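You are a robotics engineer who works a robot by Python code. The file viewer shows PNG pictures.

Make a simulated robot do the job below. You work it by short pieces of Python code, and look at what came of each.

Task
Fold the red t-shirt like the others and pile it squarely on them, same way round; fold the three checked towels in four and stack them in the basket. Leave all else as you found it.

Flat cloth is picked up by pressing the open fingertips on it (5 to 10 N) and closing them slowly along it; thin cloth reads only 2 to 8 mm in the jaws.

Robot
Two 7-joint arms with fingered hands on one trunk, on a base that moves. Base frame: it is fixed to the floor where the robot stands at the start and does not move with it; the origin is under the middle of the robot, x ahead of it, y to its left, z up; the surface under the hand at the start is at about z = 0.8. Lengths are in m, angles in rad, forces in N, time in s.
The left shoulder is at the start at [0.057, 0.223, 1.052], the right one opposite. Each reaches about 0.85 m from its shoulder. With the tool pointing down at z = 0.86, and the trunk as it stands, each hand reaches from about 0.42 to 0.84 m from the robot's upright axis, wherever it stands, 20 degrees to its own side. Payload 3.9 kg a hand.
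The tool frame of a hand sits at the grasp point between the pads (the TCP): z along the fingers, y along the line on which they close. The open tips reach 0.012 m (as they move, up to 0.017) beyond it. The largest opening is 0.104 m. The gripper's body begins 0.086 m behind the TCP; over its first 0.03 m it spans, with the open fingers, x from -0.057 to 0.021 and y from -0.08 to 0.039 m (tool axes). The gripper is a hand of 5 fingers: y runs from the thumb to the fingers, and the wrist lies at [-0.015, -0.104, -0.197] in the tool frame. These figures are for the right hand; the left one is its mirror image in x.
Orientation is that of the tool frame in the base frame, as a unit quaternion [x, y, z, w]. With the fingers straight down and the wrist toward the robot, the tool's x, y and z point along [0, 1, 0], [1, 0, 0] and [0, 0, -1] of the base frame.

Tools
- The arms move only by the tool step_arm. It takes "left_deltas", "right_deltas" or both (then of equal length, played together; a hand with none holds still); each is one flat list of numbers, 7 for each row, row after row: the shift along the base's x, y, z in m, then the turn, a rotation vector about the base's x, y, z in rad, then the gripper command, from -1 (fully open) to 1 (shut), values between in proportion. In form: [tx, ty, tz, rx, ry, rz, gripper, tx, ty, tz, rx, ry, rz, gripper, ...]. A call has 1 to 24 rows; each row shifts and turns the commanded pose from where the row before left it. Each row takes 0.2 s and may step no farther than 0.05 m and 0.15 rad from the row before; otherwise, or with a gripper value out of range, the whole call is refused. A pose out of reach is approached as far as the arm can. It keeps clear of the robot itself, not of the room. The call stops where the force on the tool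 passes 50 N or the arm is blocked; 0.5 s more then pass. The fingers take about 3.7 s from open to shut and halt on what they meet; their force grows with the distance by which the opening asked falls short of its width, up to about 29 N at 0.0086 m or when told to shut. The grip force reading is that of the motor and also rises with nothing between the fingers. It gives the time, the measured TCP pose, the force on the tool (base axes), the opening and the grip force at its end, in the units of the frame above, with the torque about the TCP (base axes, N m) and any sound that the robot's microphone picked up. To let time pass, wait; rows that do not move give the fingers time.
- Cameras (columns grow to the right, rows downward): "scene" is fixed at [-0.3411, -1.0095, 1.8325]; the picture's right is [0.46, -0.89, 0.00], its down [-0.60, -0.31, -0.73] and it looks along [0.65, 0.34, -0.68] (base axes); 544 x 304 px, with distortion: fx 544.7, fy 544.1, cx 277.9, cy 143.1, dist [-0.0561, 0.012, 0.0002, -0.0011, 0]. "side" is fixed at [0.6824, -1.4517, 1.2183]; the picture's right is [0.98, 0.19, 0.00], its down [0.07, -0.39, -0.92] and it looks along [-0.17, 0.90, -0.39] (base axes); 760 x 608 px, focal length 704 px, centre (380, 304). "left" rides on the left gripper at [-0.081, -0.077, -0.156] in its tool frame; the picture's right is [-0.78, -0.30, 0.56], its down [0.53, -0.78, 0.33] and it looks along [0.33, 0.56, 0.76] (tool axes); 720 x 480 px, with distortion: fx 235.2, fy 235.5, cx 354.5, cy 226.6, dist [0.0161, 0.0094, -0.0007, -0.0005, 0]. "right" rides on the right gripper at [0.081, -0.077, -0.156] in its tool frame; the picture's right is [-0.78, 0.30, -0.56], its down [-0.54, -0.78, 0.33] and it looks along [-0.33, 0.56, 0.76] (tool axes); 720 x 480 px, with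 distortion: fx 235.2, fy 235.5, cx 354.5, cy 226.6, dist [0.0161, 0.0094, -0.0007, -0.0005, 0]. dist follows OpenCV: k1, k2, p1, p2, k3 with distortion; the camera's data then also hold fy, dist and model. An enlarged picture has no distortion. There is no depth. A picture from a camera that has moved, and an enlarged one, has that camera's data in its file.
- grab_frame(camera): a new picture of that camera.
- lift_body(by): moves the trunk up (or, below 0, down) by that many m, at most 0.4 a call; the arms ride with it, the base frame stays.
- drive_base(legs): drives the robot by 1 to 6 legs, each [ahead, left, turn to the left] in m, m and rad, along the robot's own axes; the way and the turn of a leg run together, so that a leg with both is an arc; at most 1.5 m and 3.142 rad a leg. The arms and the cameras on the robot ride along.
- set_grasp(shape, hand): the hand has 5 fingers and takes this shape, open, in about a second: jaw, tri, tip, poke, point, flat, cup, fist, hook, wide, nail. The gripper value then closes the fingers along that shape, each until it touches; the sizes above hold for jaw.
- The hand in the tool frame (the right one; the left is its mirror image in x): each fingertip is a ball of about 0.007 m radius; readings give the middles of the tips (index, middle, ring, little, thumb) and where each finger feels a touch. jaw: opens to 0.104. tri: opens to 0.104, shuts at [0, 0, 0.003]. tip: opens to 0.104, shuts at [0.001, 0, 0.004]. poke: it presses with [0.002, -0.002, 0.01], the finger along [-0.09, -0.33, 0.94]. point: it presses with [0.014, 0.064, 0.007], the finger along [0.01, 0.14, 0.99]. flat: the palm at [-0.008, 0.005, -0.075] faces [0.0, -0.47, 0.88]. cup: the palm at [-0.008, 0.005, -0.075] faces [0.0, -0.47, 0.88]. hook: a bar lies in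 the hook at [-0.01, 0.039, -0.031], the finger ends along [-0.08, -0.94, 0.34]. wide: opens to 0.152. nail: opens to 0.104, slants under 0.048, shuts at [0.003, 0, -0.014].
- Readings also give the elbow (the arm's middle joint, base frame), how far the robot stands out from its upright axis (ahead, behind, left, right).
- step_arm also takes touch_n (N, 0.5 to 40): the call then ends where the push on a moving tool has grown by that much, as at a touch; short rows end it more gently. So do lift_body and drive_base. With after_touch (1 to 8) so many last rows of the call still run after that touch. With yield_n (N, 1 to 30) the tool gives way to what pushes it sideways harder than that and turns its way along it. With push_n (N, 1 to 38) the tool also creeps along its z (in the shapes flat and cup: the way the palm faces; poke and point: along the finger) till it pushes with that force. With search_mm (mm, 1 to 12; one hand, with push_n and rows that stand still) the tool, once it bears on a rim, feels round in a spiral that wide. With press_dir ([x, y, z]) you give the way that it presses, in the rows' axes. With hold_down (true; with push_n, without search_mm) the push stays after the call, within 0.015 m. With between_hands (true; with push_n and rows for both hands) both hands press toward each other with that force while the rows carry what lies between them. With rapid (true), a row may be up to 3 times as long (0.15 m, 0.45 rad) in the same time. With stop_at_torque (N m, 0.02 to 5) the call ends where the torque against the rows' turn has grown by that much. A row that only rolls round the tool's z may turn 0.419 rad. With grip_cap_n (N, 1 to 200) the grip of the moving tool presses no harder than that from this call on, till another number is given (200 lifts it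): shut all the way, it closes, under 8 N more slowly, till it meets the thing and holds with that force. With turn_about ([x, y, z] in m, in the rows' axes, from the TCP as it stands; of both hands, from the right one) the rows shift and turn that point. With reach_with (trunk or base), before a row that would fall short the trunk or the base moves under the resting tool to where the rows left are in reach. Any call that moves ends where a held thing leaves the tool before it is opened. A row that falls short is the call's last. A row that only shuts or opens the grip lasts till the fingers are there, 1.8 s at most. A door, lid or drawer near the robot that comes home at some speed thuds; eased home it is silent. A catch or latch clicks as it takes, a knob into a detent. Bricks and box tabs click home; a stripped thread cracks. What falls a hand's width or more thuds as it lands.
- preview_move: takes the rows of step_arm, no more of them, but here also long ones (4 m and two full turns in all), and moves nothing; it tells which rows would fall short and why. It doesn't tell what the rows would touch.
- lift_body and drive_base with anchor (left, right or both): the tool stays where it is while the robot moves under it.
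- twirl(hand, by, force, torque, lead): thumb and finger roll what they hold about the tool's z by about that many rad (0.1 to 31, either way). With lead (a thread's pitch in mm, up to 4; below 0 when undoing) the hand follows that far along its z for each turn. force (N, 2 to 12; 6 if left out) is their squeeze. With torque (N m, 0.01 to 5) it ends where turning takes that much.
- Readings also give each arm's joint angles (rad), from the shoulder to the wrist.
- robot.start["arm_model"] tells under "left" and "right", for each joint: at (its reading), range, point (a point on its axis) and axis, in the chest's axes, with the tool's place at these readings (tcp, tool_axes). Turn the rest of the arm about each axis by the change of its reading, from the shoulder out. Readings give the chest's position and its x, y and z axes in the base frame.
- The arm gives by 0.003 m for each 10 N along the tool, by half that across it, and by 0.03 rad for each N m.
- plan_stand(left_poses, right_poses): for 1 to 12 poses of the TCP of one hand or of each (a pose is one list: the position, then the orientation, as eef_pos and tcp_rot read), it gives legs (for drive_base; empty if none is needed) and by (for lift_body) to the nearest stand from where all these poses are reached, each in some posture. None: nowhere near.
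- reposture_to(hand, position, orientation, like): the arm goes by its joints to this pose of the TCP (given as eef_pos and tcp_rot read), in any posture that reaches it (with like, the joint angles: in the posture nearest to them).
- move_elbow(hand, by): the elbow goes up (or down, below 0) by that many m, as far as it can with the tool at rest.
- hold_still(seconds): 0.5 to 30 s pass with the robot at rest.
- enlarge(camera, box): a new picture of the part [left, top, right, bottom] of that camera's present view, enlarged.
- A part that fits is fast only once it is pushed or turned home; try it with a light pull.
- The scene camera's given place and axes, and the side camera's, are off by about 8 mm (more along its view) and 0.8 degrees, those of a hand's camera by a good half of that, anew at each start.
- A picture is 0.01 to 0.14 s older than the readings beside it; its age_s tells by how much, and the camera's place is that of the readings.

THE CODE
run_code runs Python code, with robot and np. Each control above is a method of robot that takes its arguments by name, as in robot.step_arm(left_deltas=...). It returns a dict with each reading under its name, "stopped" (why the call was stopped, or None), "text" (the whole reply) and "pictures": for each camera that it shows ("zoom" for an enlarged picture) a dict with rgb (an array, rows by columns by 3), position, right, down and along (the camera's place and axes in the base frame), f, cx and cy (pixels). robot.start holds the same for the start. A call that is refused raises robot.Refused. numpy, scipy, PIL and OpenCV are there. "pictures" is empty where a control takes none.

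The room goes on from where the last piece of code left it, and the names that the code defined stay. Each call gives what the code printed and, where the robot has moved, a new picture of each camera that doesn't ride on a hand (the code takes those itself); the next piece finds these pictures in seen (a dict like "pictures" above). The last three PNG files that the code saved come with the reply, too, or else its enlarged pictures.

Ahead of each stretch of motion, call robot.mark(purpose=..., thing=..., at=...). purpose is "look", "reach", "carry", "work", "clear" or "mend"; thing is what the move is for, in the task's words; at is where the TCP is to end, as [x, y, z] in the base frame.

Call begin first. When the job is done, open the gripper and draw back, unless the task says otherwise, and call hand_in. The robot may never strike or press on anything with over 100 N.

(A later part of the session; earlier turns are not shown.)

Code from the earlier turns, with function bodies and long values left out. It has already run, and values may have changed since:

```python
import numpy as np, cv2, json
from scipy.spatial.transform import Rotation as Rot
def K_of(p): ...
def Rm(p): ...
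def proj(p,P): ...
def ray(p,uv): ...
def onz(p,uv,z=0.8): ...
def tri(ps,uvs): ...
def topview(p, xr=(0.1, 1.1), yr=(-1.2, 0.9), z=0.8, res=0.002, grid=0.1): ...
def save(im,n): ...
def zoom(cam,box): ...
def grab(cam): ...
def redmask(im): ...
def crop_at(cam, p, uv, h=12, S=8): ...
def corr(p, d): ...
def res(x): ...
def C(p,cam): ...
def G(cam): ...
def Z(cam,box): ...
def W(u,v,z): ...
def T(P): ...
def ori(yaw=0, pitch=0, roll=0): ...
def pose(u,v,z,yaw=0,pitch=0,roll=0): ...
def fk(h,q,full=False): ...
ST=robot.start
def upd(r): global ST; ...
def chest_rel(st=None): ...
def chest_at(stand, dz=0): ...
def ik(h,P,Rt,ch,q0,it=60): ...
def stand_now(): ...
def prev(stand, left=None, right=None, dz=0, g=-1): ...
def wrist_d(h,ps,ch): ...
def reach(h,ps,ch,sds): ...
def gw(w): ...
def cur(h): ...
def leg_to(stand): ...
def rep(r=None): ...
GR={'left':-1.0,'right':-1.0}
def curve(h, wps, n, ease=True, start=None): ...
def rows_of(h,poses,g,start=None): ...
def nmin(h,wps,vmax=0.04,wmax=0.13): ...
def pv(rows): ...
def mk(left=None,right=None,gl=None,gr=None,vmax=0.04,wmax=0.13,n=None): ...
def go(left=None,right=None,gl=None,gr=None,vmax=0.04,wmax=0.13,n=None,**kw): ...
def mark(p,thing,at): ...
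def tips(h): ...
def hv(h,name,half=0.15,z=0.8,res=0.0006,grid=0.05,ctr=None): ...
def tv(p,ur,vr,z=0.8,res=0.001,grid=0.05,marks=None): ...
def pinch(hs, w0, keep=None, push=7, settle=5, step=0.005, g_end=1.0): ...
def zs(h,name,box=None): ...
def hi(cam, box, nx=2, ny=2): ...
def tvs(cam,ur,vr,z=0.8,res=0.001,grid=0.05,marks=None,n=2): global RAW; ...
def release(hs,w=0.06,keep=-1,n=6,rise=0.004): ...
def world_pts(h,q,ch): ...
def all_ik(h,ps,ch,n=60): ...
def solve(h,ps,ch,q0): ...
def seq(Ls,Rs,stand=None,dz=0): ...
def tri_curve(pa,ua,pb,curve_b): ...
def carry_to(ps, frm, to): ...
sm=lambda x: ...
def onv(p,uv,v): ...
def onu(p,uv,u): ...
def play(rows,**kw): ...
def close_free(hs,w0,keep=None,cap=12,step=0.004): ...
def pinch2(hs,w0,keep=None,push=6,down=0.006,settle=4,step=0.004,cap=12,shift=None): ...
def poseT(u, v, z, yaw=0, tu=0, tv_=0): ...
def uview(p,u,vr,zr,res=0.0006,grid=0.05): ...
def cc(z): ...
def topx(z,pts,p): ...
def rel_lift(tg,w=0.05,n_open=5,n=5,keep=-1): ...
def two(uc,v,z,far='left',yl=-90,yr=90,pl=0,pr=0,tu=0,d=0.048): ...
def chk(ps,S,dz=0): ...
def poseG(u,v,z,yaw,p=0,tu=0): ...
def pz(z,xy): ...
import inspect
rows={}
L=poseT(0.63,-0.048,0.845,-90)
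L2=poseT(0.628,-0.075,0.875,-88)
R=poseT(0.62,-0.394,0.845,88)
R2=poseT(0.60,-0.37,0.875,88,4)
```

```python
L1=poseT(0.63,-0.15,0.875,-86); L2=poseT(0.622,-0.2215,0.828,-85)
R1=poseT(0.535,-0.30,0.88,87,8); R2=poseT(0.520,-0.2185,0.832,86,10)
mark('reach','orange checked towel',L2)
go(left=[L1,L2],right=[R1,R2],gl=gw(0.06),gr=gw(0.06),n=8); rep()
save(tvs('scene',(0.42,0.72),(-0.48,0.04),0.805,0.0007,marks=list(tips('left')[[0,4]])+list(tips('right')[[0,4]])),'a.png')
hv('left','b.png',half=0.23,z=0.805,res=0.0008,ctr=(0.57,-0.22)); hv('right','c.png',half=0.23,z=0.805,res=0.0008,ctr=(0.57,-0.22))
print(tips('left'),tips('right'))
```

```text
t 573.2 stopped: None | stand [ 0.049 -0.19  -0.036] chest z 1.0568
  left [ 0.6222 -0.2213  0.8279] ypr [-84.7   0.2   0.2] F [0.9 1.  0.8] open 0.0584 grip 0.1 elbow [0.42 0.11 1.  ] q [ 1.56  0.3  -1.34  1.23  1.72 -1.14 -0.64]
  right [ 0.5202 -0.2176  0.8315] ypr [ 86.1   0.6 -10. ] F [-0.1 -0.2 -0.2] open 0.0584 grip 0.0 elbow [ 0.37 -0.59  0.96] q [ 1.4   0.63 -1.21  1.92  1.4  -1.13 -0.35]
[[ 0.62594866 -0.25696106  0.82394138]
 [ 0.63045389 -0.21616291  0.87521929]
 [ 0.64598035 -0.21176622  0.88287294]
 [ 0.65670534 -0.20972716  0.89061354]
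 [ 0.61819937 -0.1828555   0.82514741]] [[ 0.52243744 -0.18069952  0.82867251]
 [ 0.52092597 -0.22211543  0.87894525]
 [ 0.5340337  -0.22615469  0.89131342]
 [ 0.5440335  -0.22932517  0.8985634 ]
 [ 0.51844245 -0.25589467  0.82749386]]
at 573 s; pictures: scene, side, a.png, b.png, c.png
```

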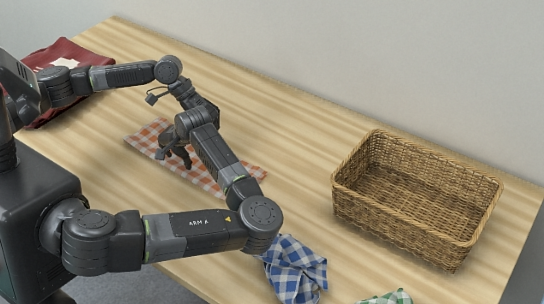

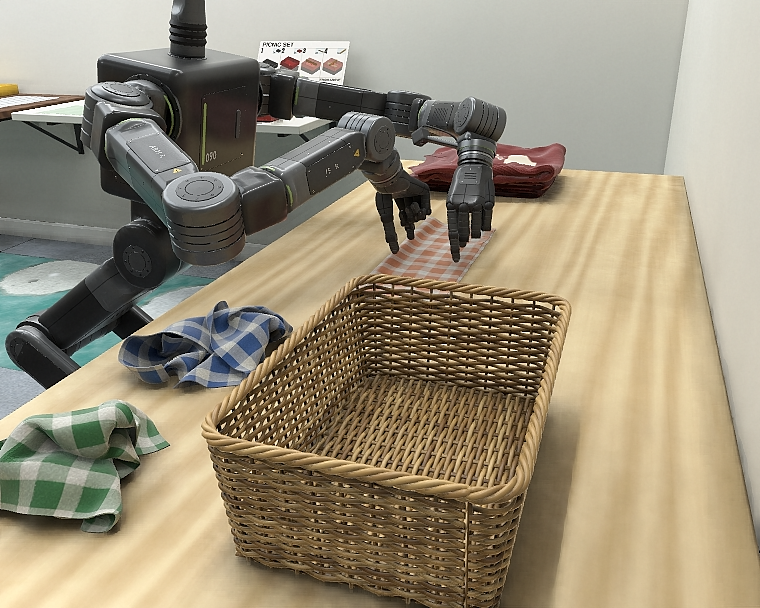

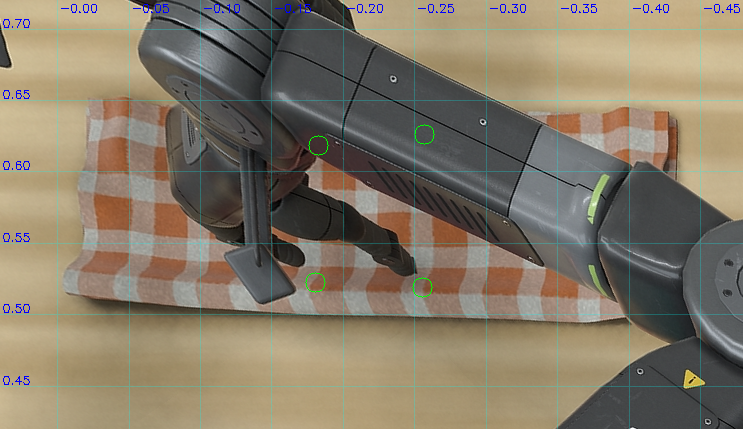

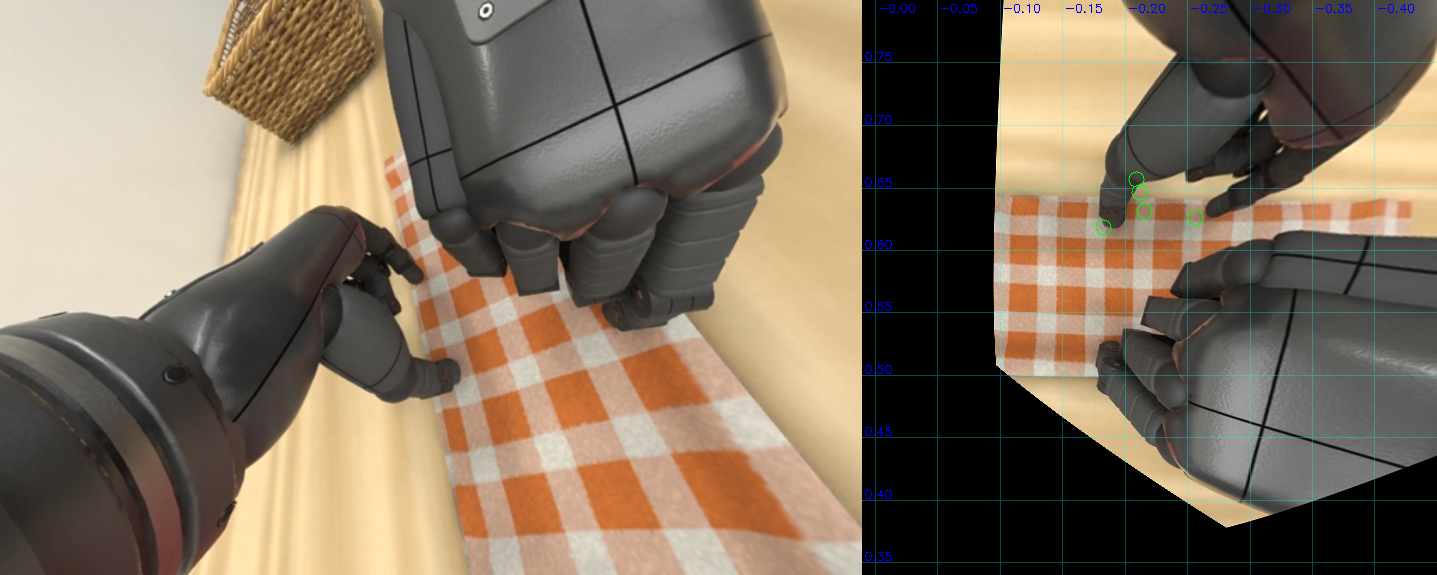

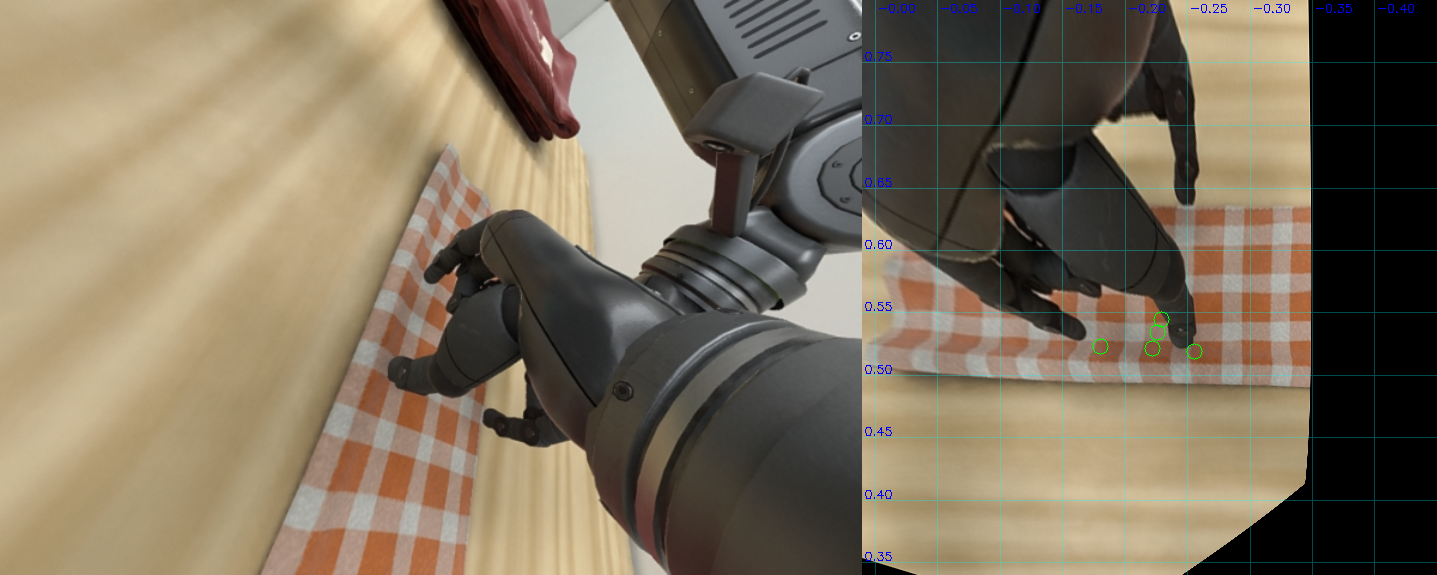

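```python
mark('work','orange checked towel',poseT(0.619,-0.2215,0.813,-85))
pinch2(('left','right'),{'left':0.06,'right':0.06},{},push=7,down={'left':0.012,'right':0.015},cap=9,shift={'left':(-0.003,0),'right':(-0.003,0)})
print(tips('left')[[0,4]],tips('right')[[0,4]])
save(Z('left',[250,150,520,360])['rgb'],'b.png'); save(Z('right',[220,150,490,360])['rgb'],'c.png')
save(Z('side',[340,160,540,300])['rgb'],'a.png')
```

```text
t 574.9 stopped: None | stand [ 0.049 -0.19  -0.036] chest z 1.0568
  left [ 0.6197 -0.2216  0.8129] ypr [-84.5   0.5   0.4] F [1.8 2.  7.2] open 0.0597 grip 0.0 elbow [0.42 0.11 0.99] q [ 1.53  0.3  -1.34  1.24  1.7  -1.11 -0.65]
  right [ 0.5191 -0.2177  0.8128] ypr [ 86.    0.3 -10.2] F [-0.9 -0.9  8.2] open 0.0604 grip 0.0 elbow [ 0.37 -0.59  0.95] q [ 1.36  0.63 -1.23  1.92  1.36 -1.1  -0.36]
t 580.8 stopped: None | stand [ 0.049 -0.19  -0.036] chest z 1.0568
  left [ 0.6191 -0.2221  0.8121] ypr [-84.7   0.4   0.4] F [-0.6  1.5  6.4] open 0.0135 grip 8.3 elbow [0.42 0.11 0.99] q [ 1.52  0.3  -1.34  1.24  1.7  -1.12 -0.65]
  right [ 0.5192 -0.2173  0.8119] ypr [ 86.    0.9 -10.2] F [ 0.1 -0.8  7.3] open 0.0102 grip 9.2 elbow [ 0.37 -0.59  0.95] q [ 1.35  0.64 -1.23  1.92  1.36 -1.09 -0.36]
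[[ 0.61893269 -0.23015217  0.81005735]
 [ 0.61757369 -0.2135053   0.81012746]] [[ 0.51897429 -0.20773012  0.80913707]
 [ 0.51943924 -0.22303992  0.81162578]]
at 581 s; pictures: scene, side, b.png, c.png, a.png
```

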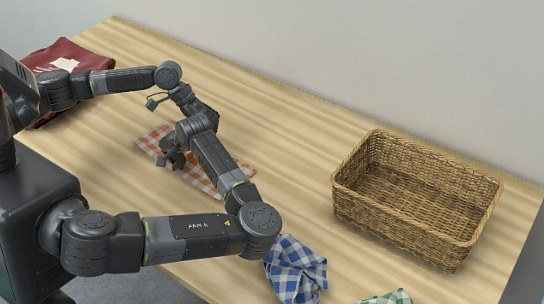

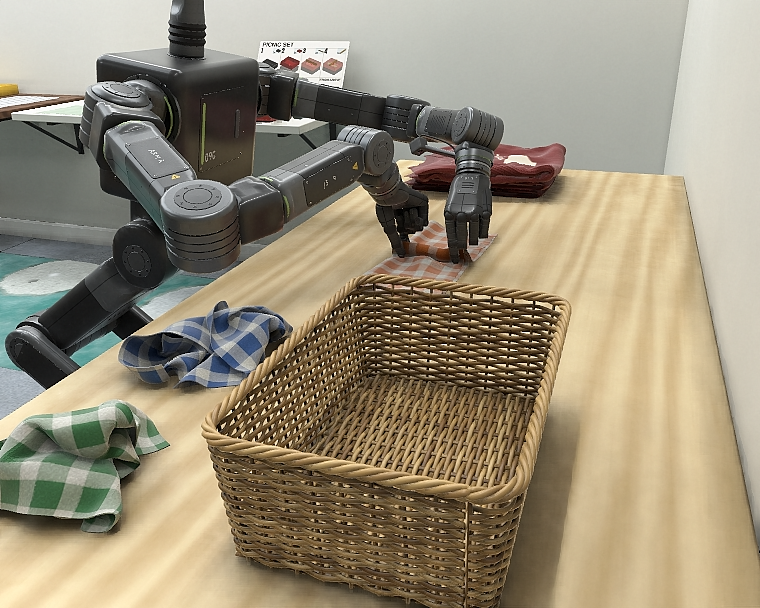

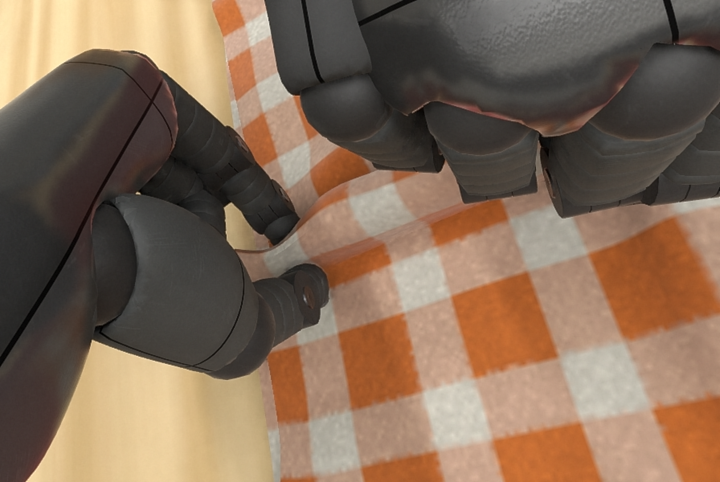

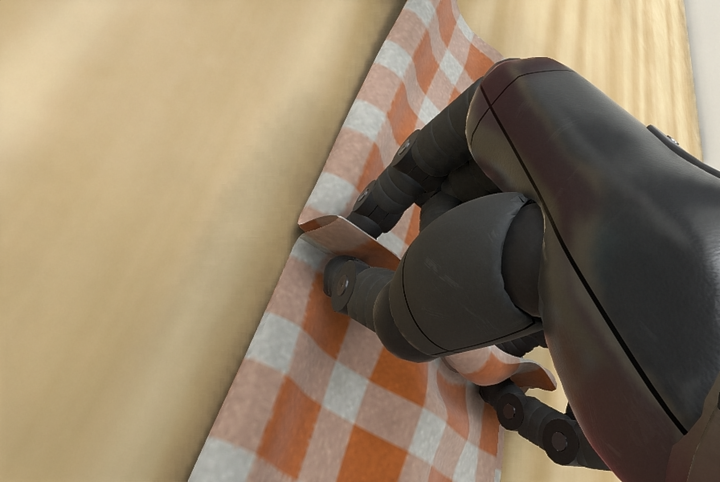

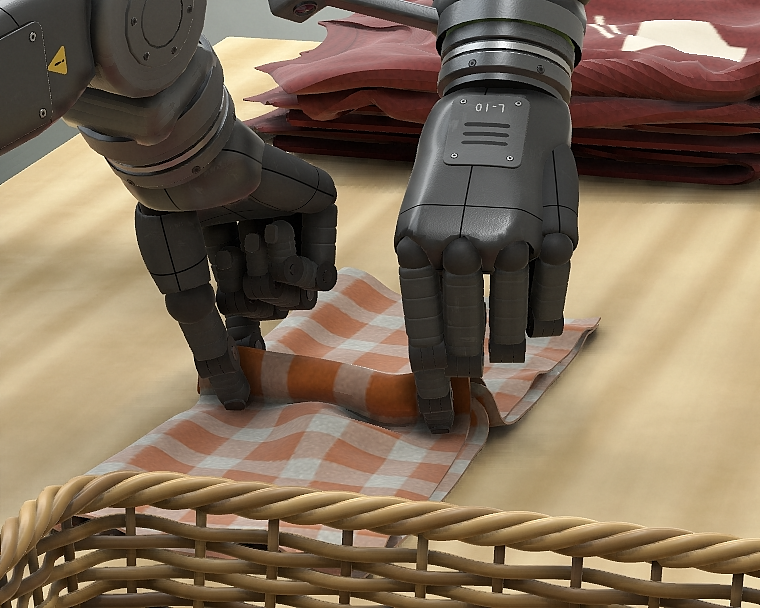

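```python
L1=poseT(0.620,-0.222,0.86,-85); R1=poseT(0.518,-0.218,0.86,86,10)
L2=poseT(0.620,-0.222,0.93,-85); R2=poseT(0.518,-0.218,0.93,86,10)
mark('work','orange checked towel',poseT(0.62,-0.222,1.05,-85))
go(left=[L1,L2],right=[R1,R2],n=8); rep()
save(Z('side',[320,100,560,300])['rgb'],'a.png'); save(G('left')['rgb'],'b.png'); save(G('right')['rgb'],'c.png')
```

```text
t 582.8 stopped: None | stand [ 0.049 -0.19  -0.036] chest z 1.0561
  left [ 0.6199 -0.2215  0.9264] ypr [-85.1  -0.2  -0.2] F [-1.1  0.9  0.3] open 0.0132 grip 9.4 elbow [0.43 0.1  1.05] q [ 1.72  0.27 -1.27  1.2   1.79 -1.3  -0.58]
  right [ 0.518  -0.219   0.9266] ypr [ 86.1   0.6 -10. ] F [ 1.7 -0.3 -0.3] open 0.0083 grip 4.0 elbow [ 0.39 -0.58  1.01] q [ 1.56  0.6  -1.1   1.91  1.55 -1.29 -0.29]
at 583 s; pictures: scene, side, a.png, b.png, c.png
```

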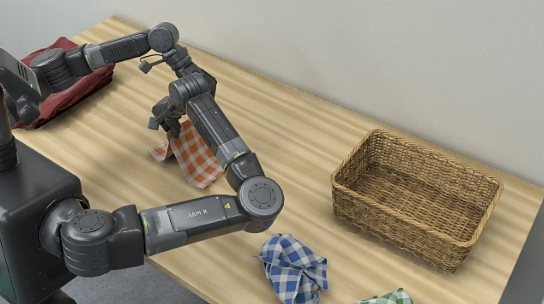

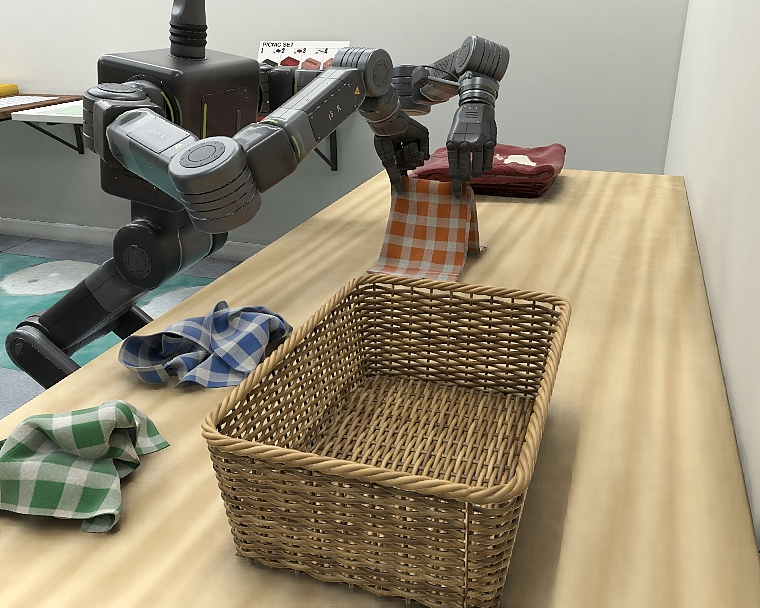

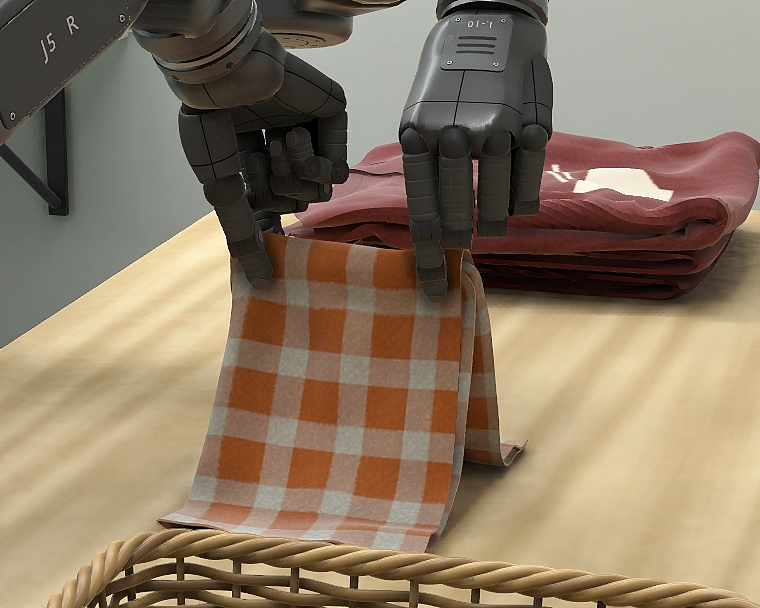

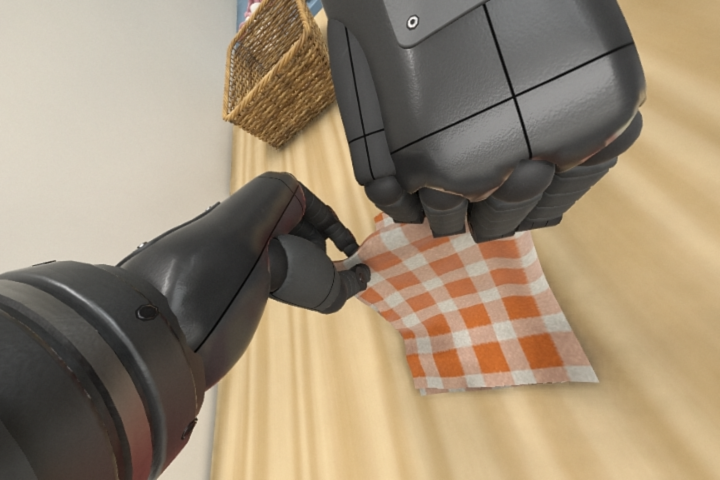

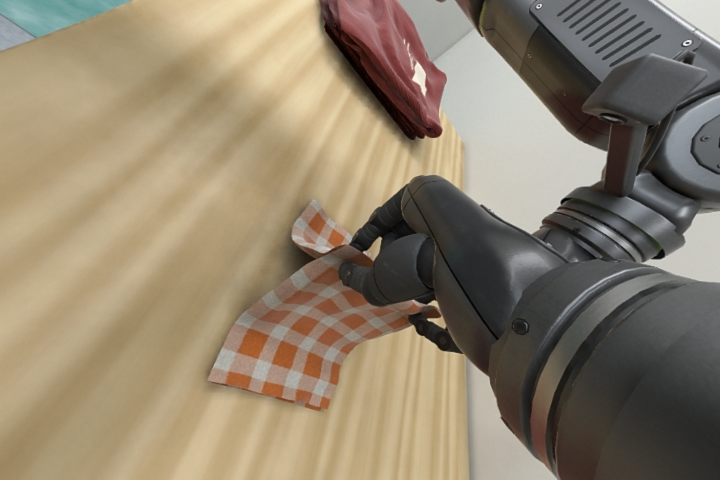

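```python
rep()
print(tips('right')[[0,4]], tips('left')[[0,4]])
save(Z('right',[280,190,440,330])['rgb'],'b.png'); save(Z('side',[370,150,500,250])['rgb'],'a.png')
for k,v in ST.items():
    if 'right' in k: print(k,v)
```

```text
t 582.8 stopped: None | stand [ 0.049 -0.19  -0.036] chest z 1.0561
  left [ 0.6199 -0.2215  0.9264] ypr [-85.1  -0.2  -0.2] F [-1.1  0.9  0.3] open 0.0132 grip 9.4 elbow [0.43 0.1  1.05] q [ 1.72  0.27 -1.27  1.2   1.79 -1.3  -0.58]
  right [ 0.518  -0.219   0.9266] ypr [ 86.1   0.6 -10. ] F [ 1.7 -0.3 -0.3] open 0.0083 grip 4.0 elbow [ 0.39 -0.58  1.01] q [ 1.56  0.6  -1.1   1.91  1.55 -1.29 -0.29]
[[ 0.51736754 -0.20929712  0.92382695]
 [ 0.5174161  -0.22594643  0.92437291]] [[ 0.61966528 -0.22950645  0.92427265]
 [ 0.61965126 -0.21285292  0.92583137]]
right_eef_pos [0.482, -0.2898, 0.9266]
right_tcp_rot [0.105, 0.991, -0.004, 0.087]
right_ft_force [1.6, -0.5, -0.3]
right_ft_torque [0.04, 0.0, 0.01]
right_opening 0.0083
right_grip_force 4.0
right_shape tip
right_fingertips [[0.0018, 0.0096, 0.0026], [-0.0079, -0.0029, -0.0559], [-0.0249, -0.0049, -0.0632], [-0.0361, -0.0069, -0.0684], [0.0005, -0.007, 0.0021]]
right_joint angles [1.557, 0.6, -1.1, 1.909, 1.548, -1.29, -0.288]
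right_elbow [0.301, -0.633, 1.008]
right joints allow a turn about the tool's z of [2.967, -1.745]
at 583 s; pictures: b.png, a.png
```

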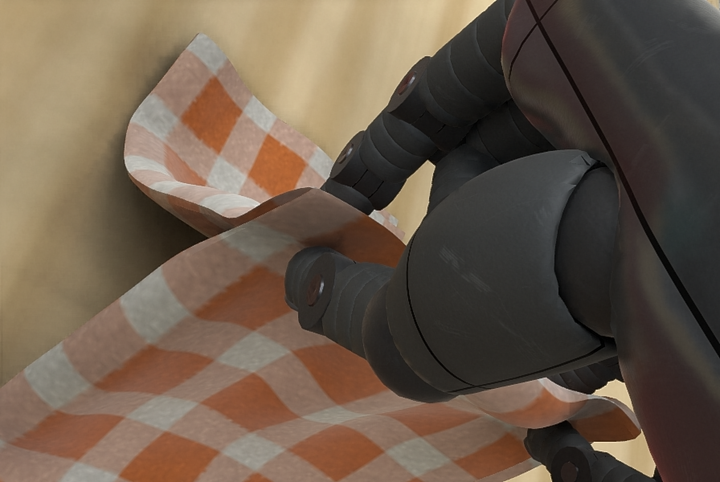

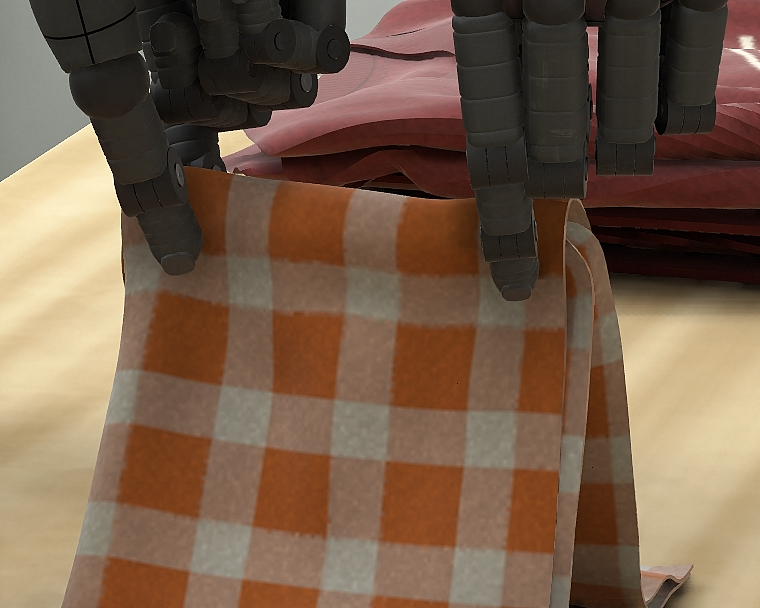

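```python
def twoB(uc,v,z,yl=-80,yr=80,tul=0,tur=10,tvv=0,d=0.051):
    return poseT(uc+d,v,z,yl,tul,tvv),poseT(uc-d,v,z,yr,tur,tvv)
for S in [(0.13,-0.70,0),(0.13,-0.74,0),(0.13,-0.78,0)]:
    ps=[twoB(0.705,-0.70,1.14,tul=12,tur=18),twoB(0.705,-0.69,1.0,tul=5,tur=12),twoB(0.705,-0.78,0.9,tur=5),twoB(0.705,-0.85,0.835,tur=0)]
    print(S,chk(ps,S))
```

```text
(0.13, -0.7, 0) []
(0.13, -0.74, 0) []
(0.13, -0.78, 0) []
at 583 s; pictures: scene, side
```

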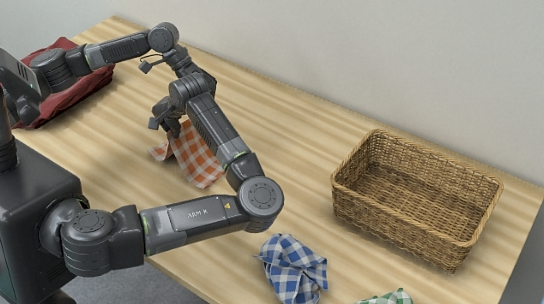

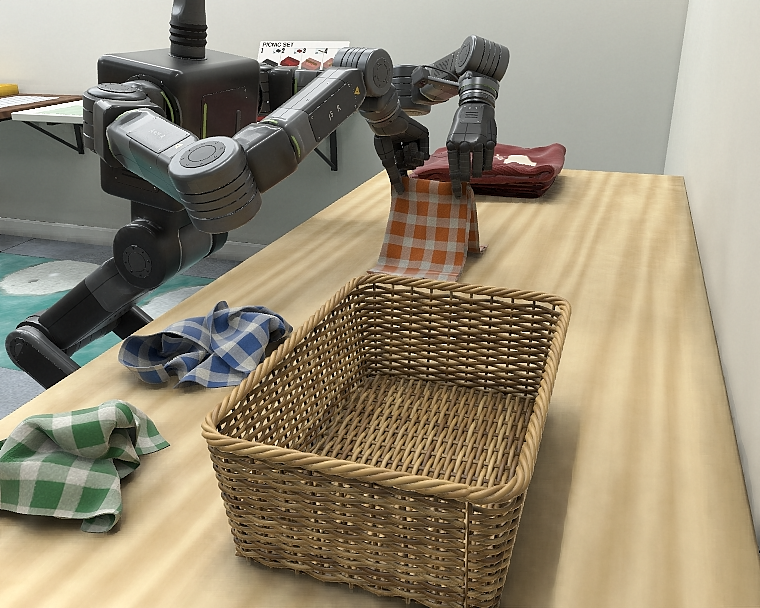

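```python
S0=stand_now()
for tul,tur in [(0,10),(5,12),(10,15)]:
  for yl,yr in [(-85,86),(-80,80)]:
    ps=[twoB(0.575,-0.22,1.03,yl,yr,tul,tur),twoB(0.62,-0.205,1.14,yl,yr,tul,tur)]
    print(tul,tur,yl,chk(ps,S0))
S=(0.13,-0.70,0)
for yl,yr in [(-85,86),(-80,80)]:
    ps=[twoB(0.705,-0.70,1.14,yl,yr),twoB(0.705,-0.69,1.0,yl,yr),twoB(0.705,-0.78,0.9,yl,yr),twoB(0.705,-0.85,0.835,yl,yr)]
    print(S,chk(ps,S))
```

```text
0 10 -85 [('left ', 'row 2 (row 2: the arm is stretched; short by 0.028 m and 0.0 rad; no clear posture reaches the last pose from ')]
0 10 -80 [('left ', 'row 2 (row 2: joint 4 at its end (1 is at the shoulder); short by 0.016 m and 0.0 rad; the last pose is in rea')]
5 12 -85 [('left ', 'row 2 (row 2: the arm is stretched; short by 0.006 m and 0.0 rad; the last pose is in reach with the trunk mov')]
5 12 -80 []
10 15 -85 []
10 15 -80 []
(0.13, -0.7, 0) [('left ', 'row 1 (row 1: the arm is stretched; short by 0.034 m and 0.0 rad; the last pose is in reach with the trunk mov')]
(0.13, -0.7, 0) [('left ', 'row 1 (row 1: the arm is stretched; short by 0.021 m and 0.0 rad; another posture of the arm reaches the last ')]
at 583 s; pictures: scene, side
```

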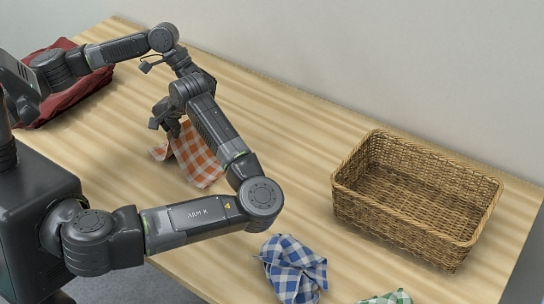

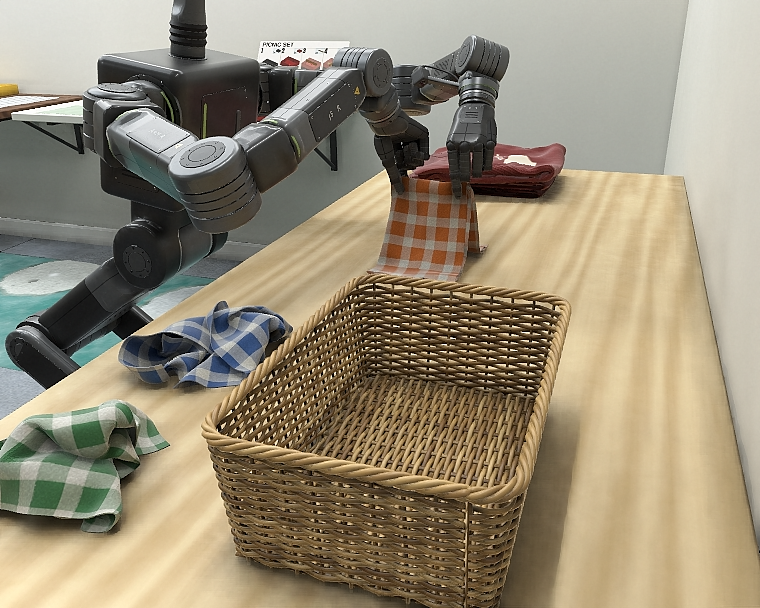

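```python
a=twoB(0.577,-0.218,1.03,-84,85,3,11); b=twoB(0.62,-0.205,1.14,-82,83,8,14)
mark('carry','orange checked towel',b[0])
go(left=[a[0],b[0]],right=[a[1],b[1]],n=12); rep()
save(Z('side',[340,0,620,300])['rgb'],'a.png'); save(G('left')['rgb'],'b.png'); save(G('right')['rgb'],'c.png')
```

```text
t 585.7 stopped: None | stand [ 0.049 -0.19  -0.036] chest z 1.0577
  left [ 0.6713 -0.2055  1.1399] ypr [-81.8   0.9   7.9] F [-1.6  0.5  0.2] open 0.0132 grip 9.2 elbow [0.41 0.02 1.18] q [ 2.12  0.   -1.13  0.51  1.8  -1.58 -0.82]
  right [ 0.5689 -0.2046  1.1391] ypr [ 83.4   1.8 -13.6] F [ 1.6 -0.3 -0.5] open 0.005 grip 4.2 elbow [ 0.41 -0.51  1.14] q [ 1.98  0.36 -0.98  1.39  1.71 -1.56 -0.38]
at 587 s; pictures: scene, side, a.png, b.png, c.png
```

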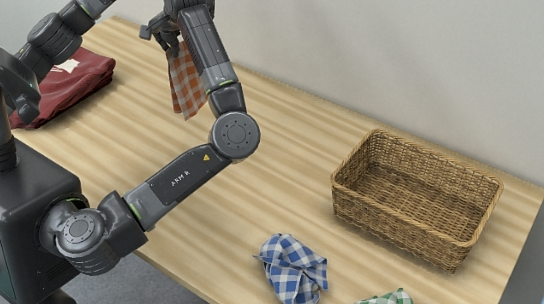

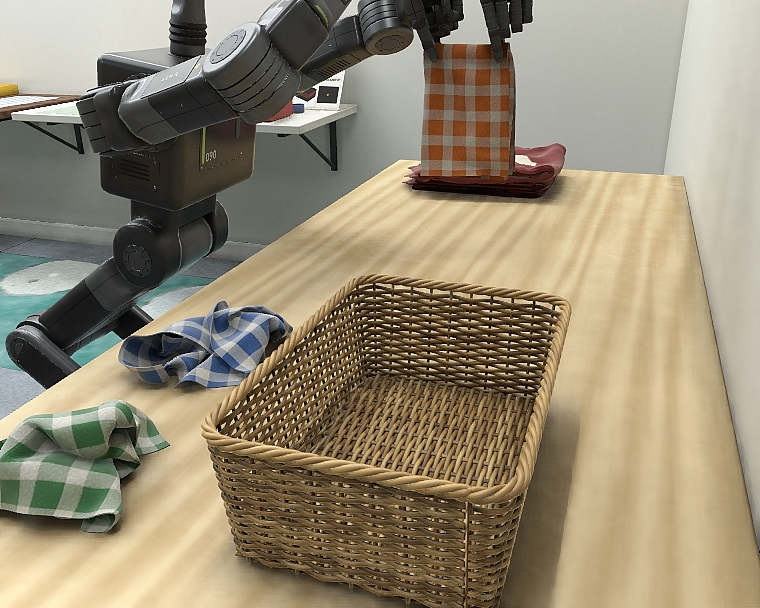

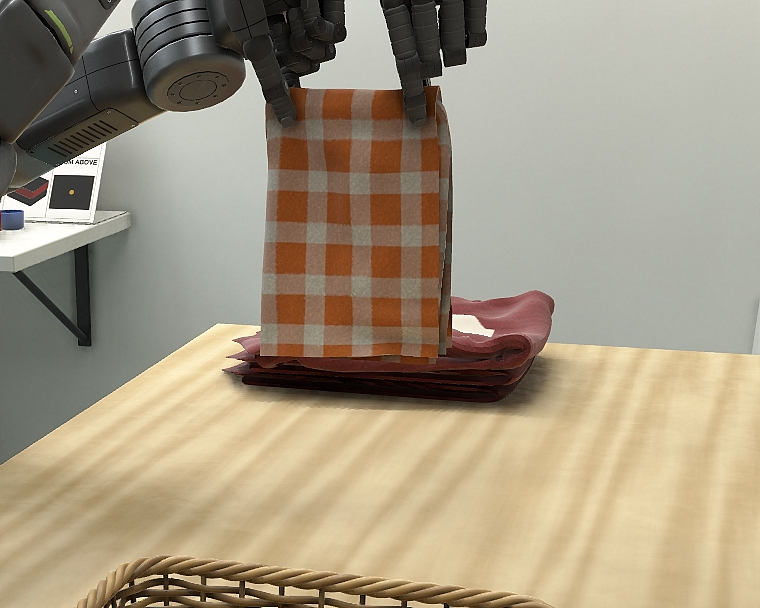

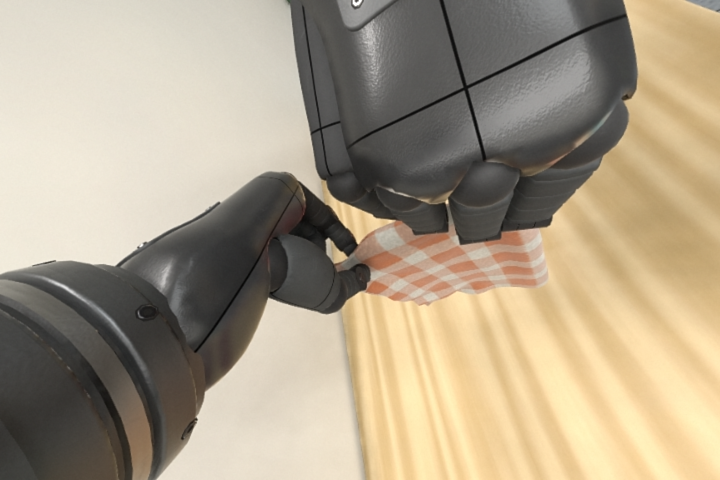

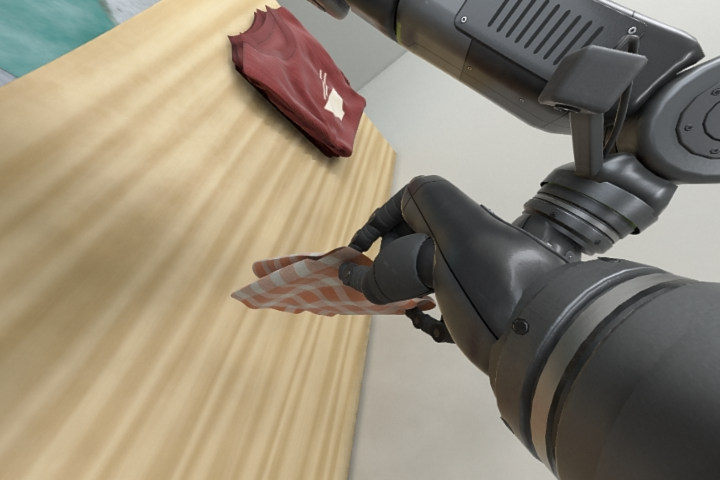

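```python
mark('carry','orange checked towel',W(0.745,-0.715,1.14))
upd(robot.drive_base(legs=[leg_to((0.122,-0.70,0))])); rep()
save(G('left')['rgb'],'b.png'); save(G('right')['rgb'],'c.png')
```

```text
t 590.6 stopped: None | stand [ 0.127 -0.692 -0.322] chest z 1.0577
  left [ 0.7467 -0.7128  1.1396] ypr [-82.3   0.9   7.9] F [-0.7  0.6  0.2] open 0.0132 grip 9.2 elbow [ 0.48 -0.49  1.18] q [ 2.12  0.01 -1.13  0.52  1.8  -1.57 -0.82]
  right [ 0.6442 -0.7114  1.139 ] ypr [ 82.9   1.8 -13.5] F [ 1.6 -0.5 -0.4] open 0.0046 grip 4.0 elbow [ 0.48 -1.02  1.14] q [ 1.97  0.36 -0.98  1.39  1.71 -1.56 -0.38]
at 592 s; pictures: scene, side, b.png, c.png
```

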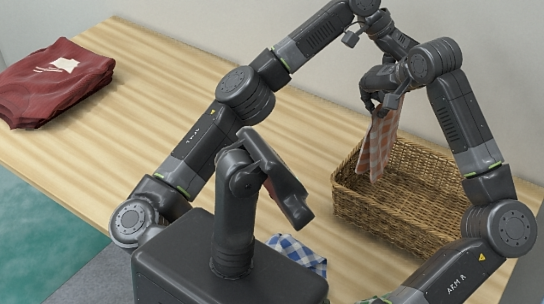

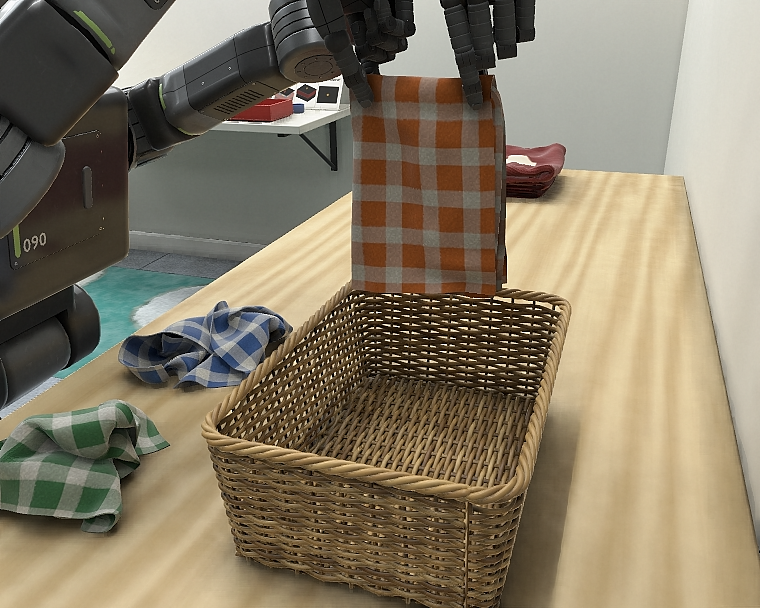

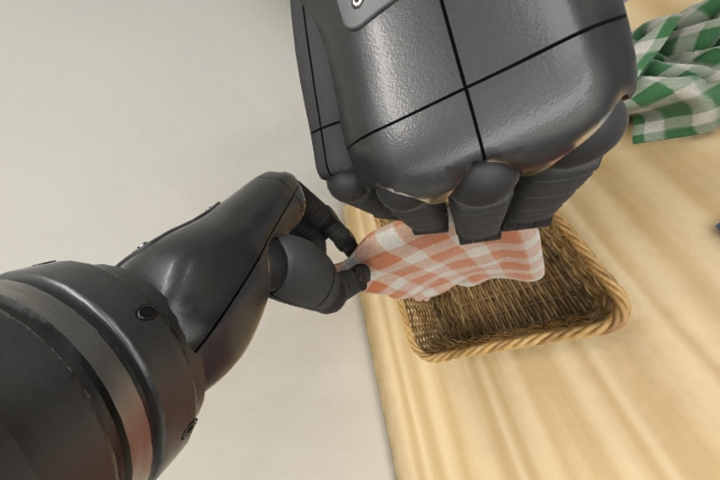

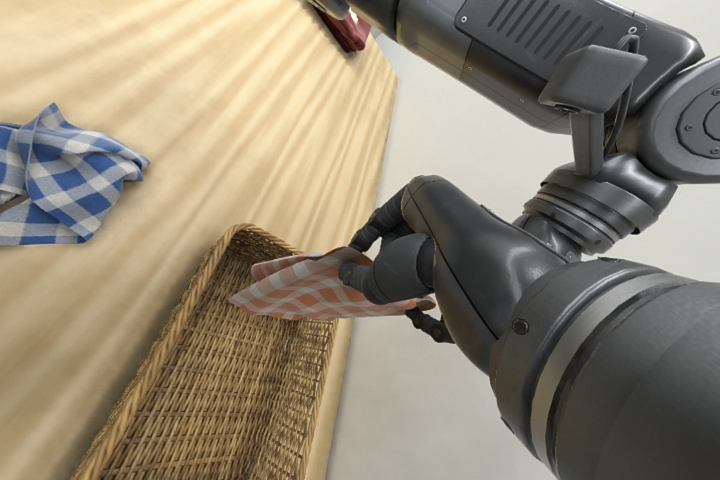

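```python
pr=G('right'); pl=G('left'); psd=G('side'); psc=G('scene')
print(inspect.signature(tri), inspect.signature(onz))
print(T(tri([pr,psd],[(231,296),(352,289)])[0]) if isinstance(tri([pr,psd],[(231,296),(352,289)]),tuple) else tri([pr,psd],[(231,296),(352,289)]))
for uv in [(231,296),(252,268)]: print(onz(pr,uv,0.955))
a=tv(pr,(0.55,0.9),(-1.02,-0.58),0.92,0.0008); b=tv(pl,(0.55,0.9),(-1.02,-0.58),0.92,0.0008); c=tvs('scene',(0.55,0.9),(-1.02,-0.58),0.92,0.0008)
save(np.hstack([a,b,c]),'a.png')
save(Z('right',[200,200,460,360])['rgb'],'b.png')
```

```text
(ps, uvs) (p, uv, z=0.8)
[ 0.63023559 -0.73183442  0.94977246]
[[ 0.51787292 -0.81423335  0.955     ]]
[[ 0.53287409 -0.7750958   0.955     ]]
at 593 s; pictures: a.png, b.png
```

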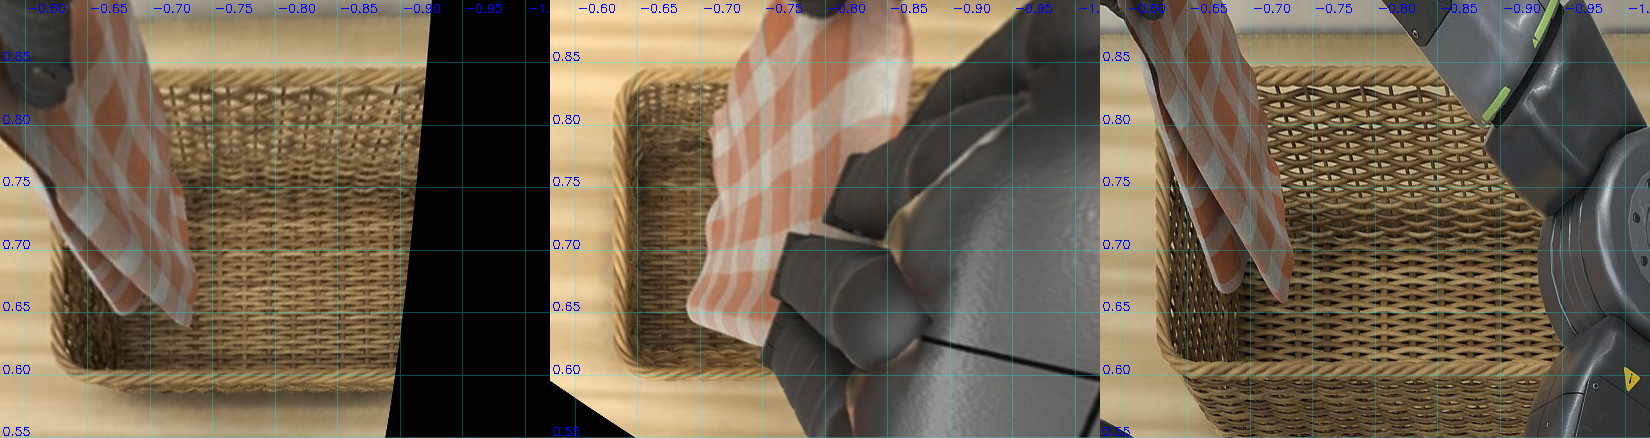

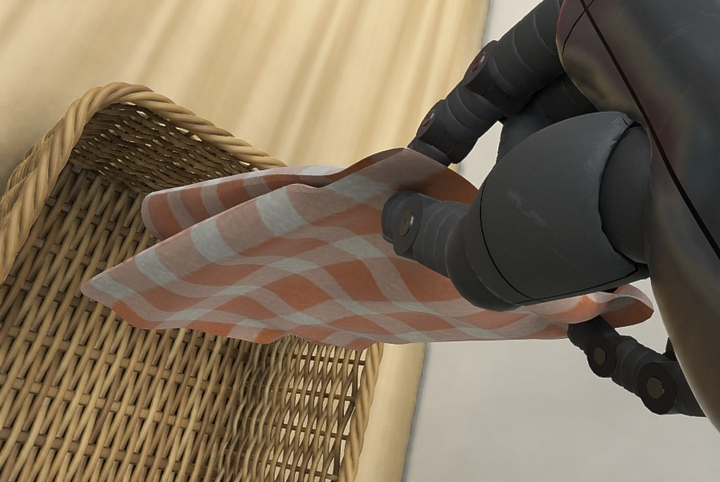

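```python
wps=[twoB(0.705,-0.703,1.07,-82,83,6,12),twoB(0.707,-0.702,1.008,-82,83,5,10),twoB(0.707,-0.74,0.982,-82,83,5,9),twoB(0.707,-0.79,0.93,-82,83,5,8)]
mark('carry','orange checked towel',twoB(0.707,-0.862,0.84)[0])
go(left=[w[0] for w in wps],right=[w[1] for w in wps],n=16); rep()
save(Z('side',[250,150,600,430])['rgb'],'a.png'); save(G('left')['rgb'],'b.png'); save(G('right')['rgb'],'c.png')
```

```text
t 596.5 stopped: None | stand [ 0.127 -0.692 -0.322] chest z 1.0581
  left [ 0.7574 -0.7898  0.9296] ypr [-82.3   0.9   5. ] F [-0.2  1.   0.5] open 0.0132 grip 9.4 elbow [ 0.51 -0.49  1.06] q [ 1.74 -0.   -1.22  0.78  1.66 -1.25 -0.72]
  right [ 0.6559 -0.7902  0.93  ] ypr [83.   0.9 -8.2] F [ 1.  -0.4 -0.2] open 0.0046 grip 4.0 elbow [ 0.45 -1.11  1.01] q [ 1.52  0.66 -1.03  1.68  1.64 -1.35 -0.54]
at 596 s; pictures: scene, side, a.png, b.png, c.png
```

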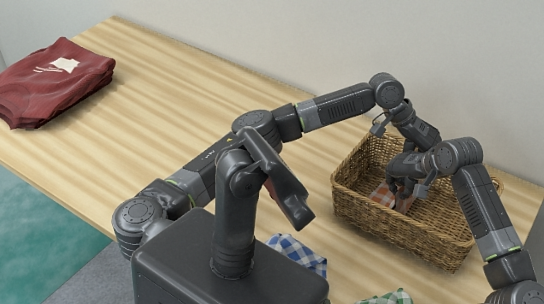

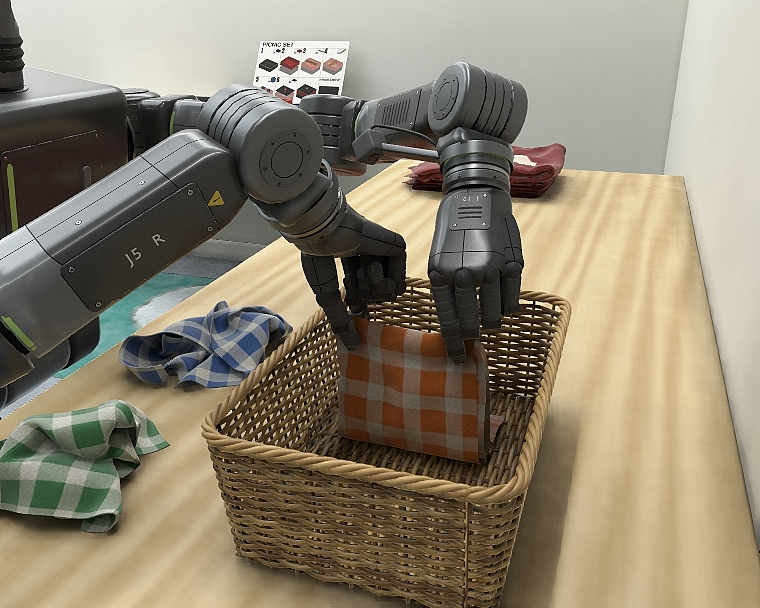

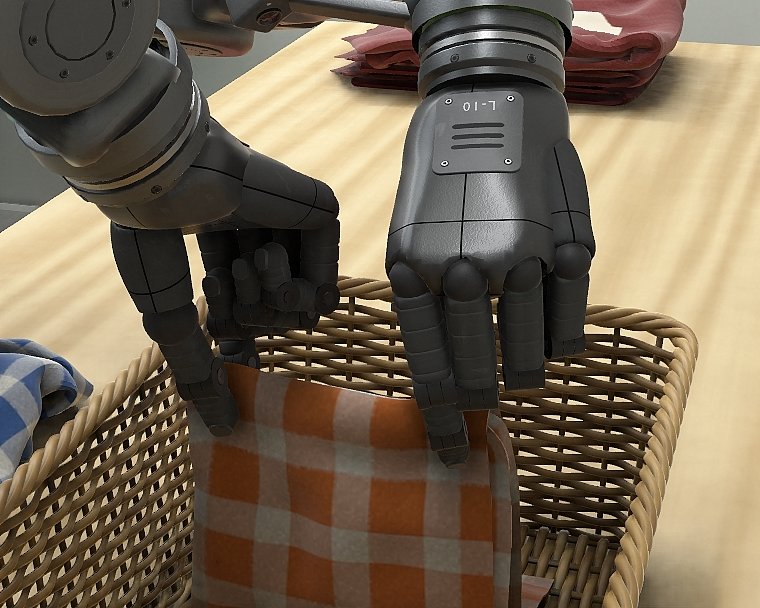

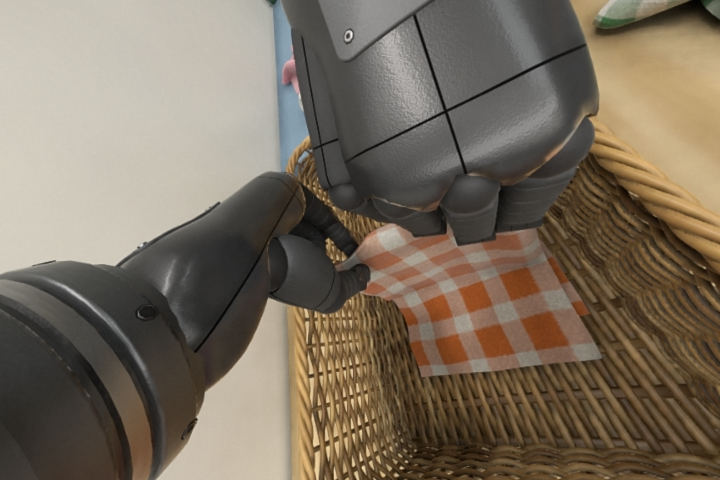

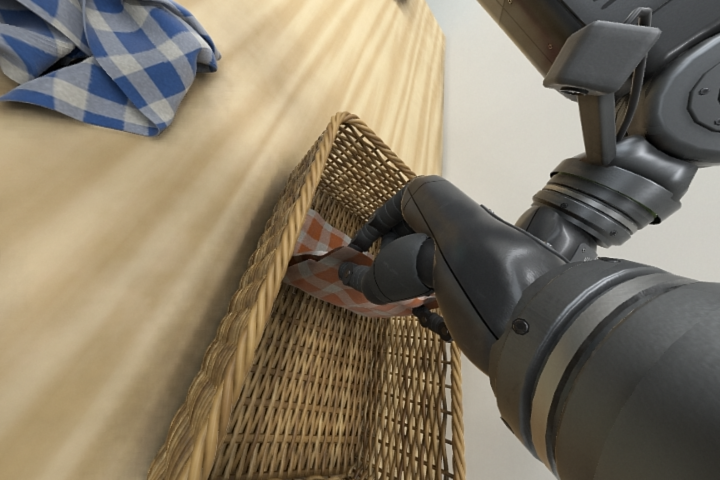

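```python
wps=[twoB(0.707,-0.835,0.882,-82,83,5,6),twoB(0.707,-0.866,0.842,-82,83,5,4)]
go(left=[w[0] for w in wps],right=[w[1] for w in wps],n=8,touch_n=4); rep()
pl=G('left'); pr=G('right')
save(np.hstack([tv(pl,(0.58,0.86),(-0.98,-0.62),0.815,0.0006,marks=tips('left')[[0,4]]),tv(pr,(0.58,0.86),(-0.98,-0.62),0.815,0.0006,marks=tips('right')[[0,4]])]),'a.png'); save(pl['rgb'],'b.png'); save(pr['rgb'],'c.png')
```

```text
t 601.6 stopped: None | stand [ 0.127 -0.692 -0.322] chest z 1.0573
  left [ 0.7589 -0.8669  0.8417] ypr [-82.    0.7   4.9] F [-1.   0.9  0.9] open 0.0132 grip 9.6 elbow [ 0.49 -0.58  1.04] q [ 1.68 -0.29 -1.38  0.39  1.78 -1.08 -0.89]
  right [ 0.6563 -0.8662  0.8411] ypr [82.8  0.7 -3.6] F [ 1.7 -0.5  0. ] open 0.0043 grip 4.2 elbow [ 0.4  -1.14  0.97] q [ 1.34  0.81 -1.03  1.62  1.71 -1.3  -0.78]
at 602 s; pictures: scene, side, a.png, b.png, c.png
```

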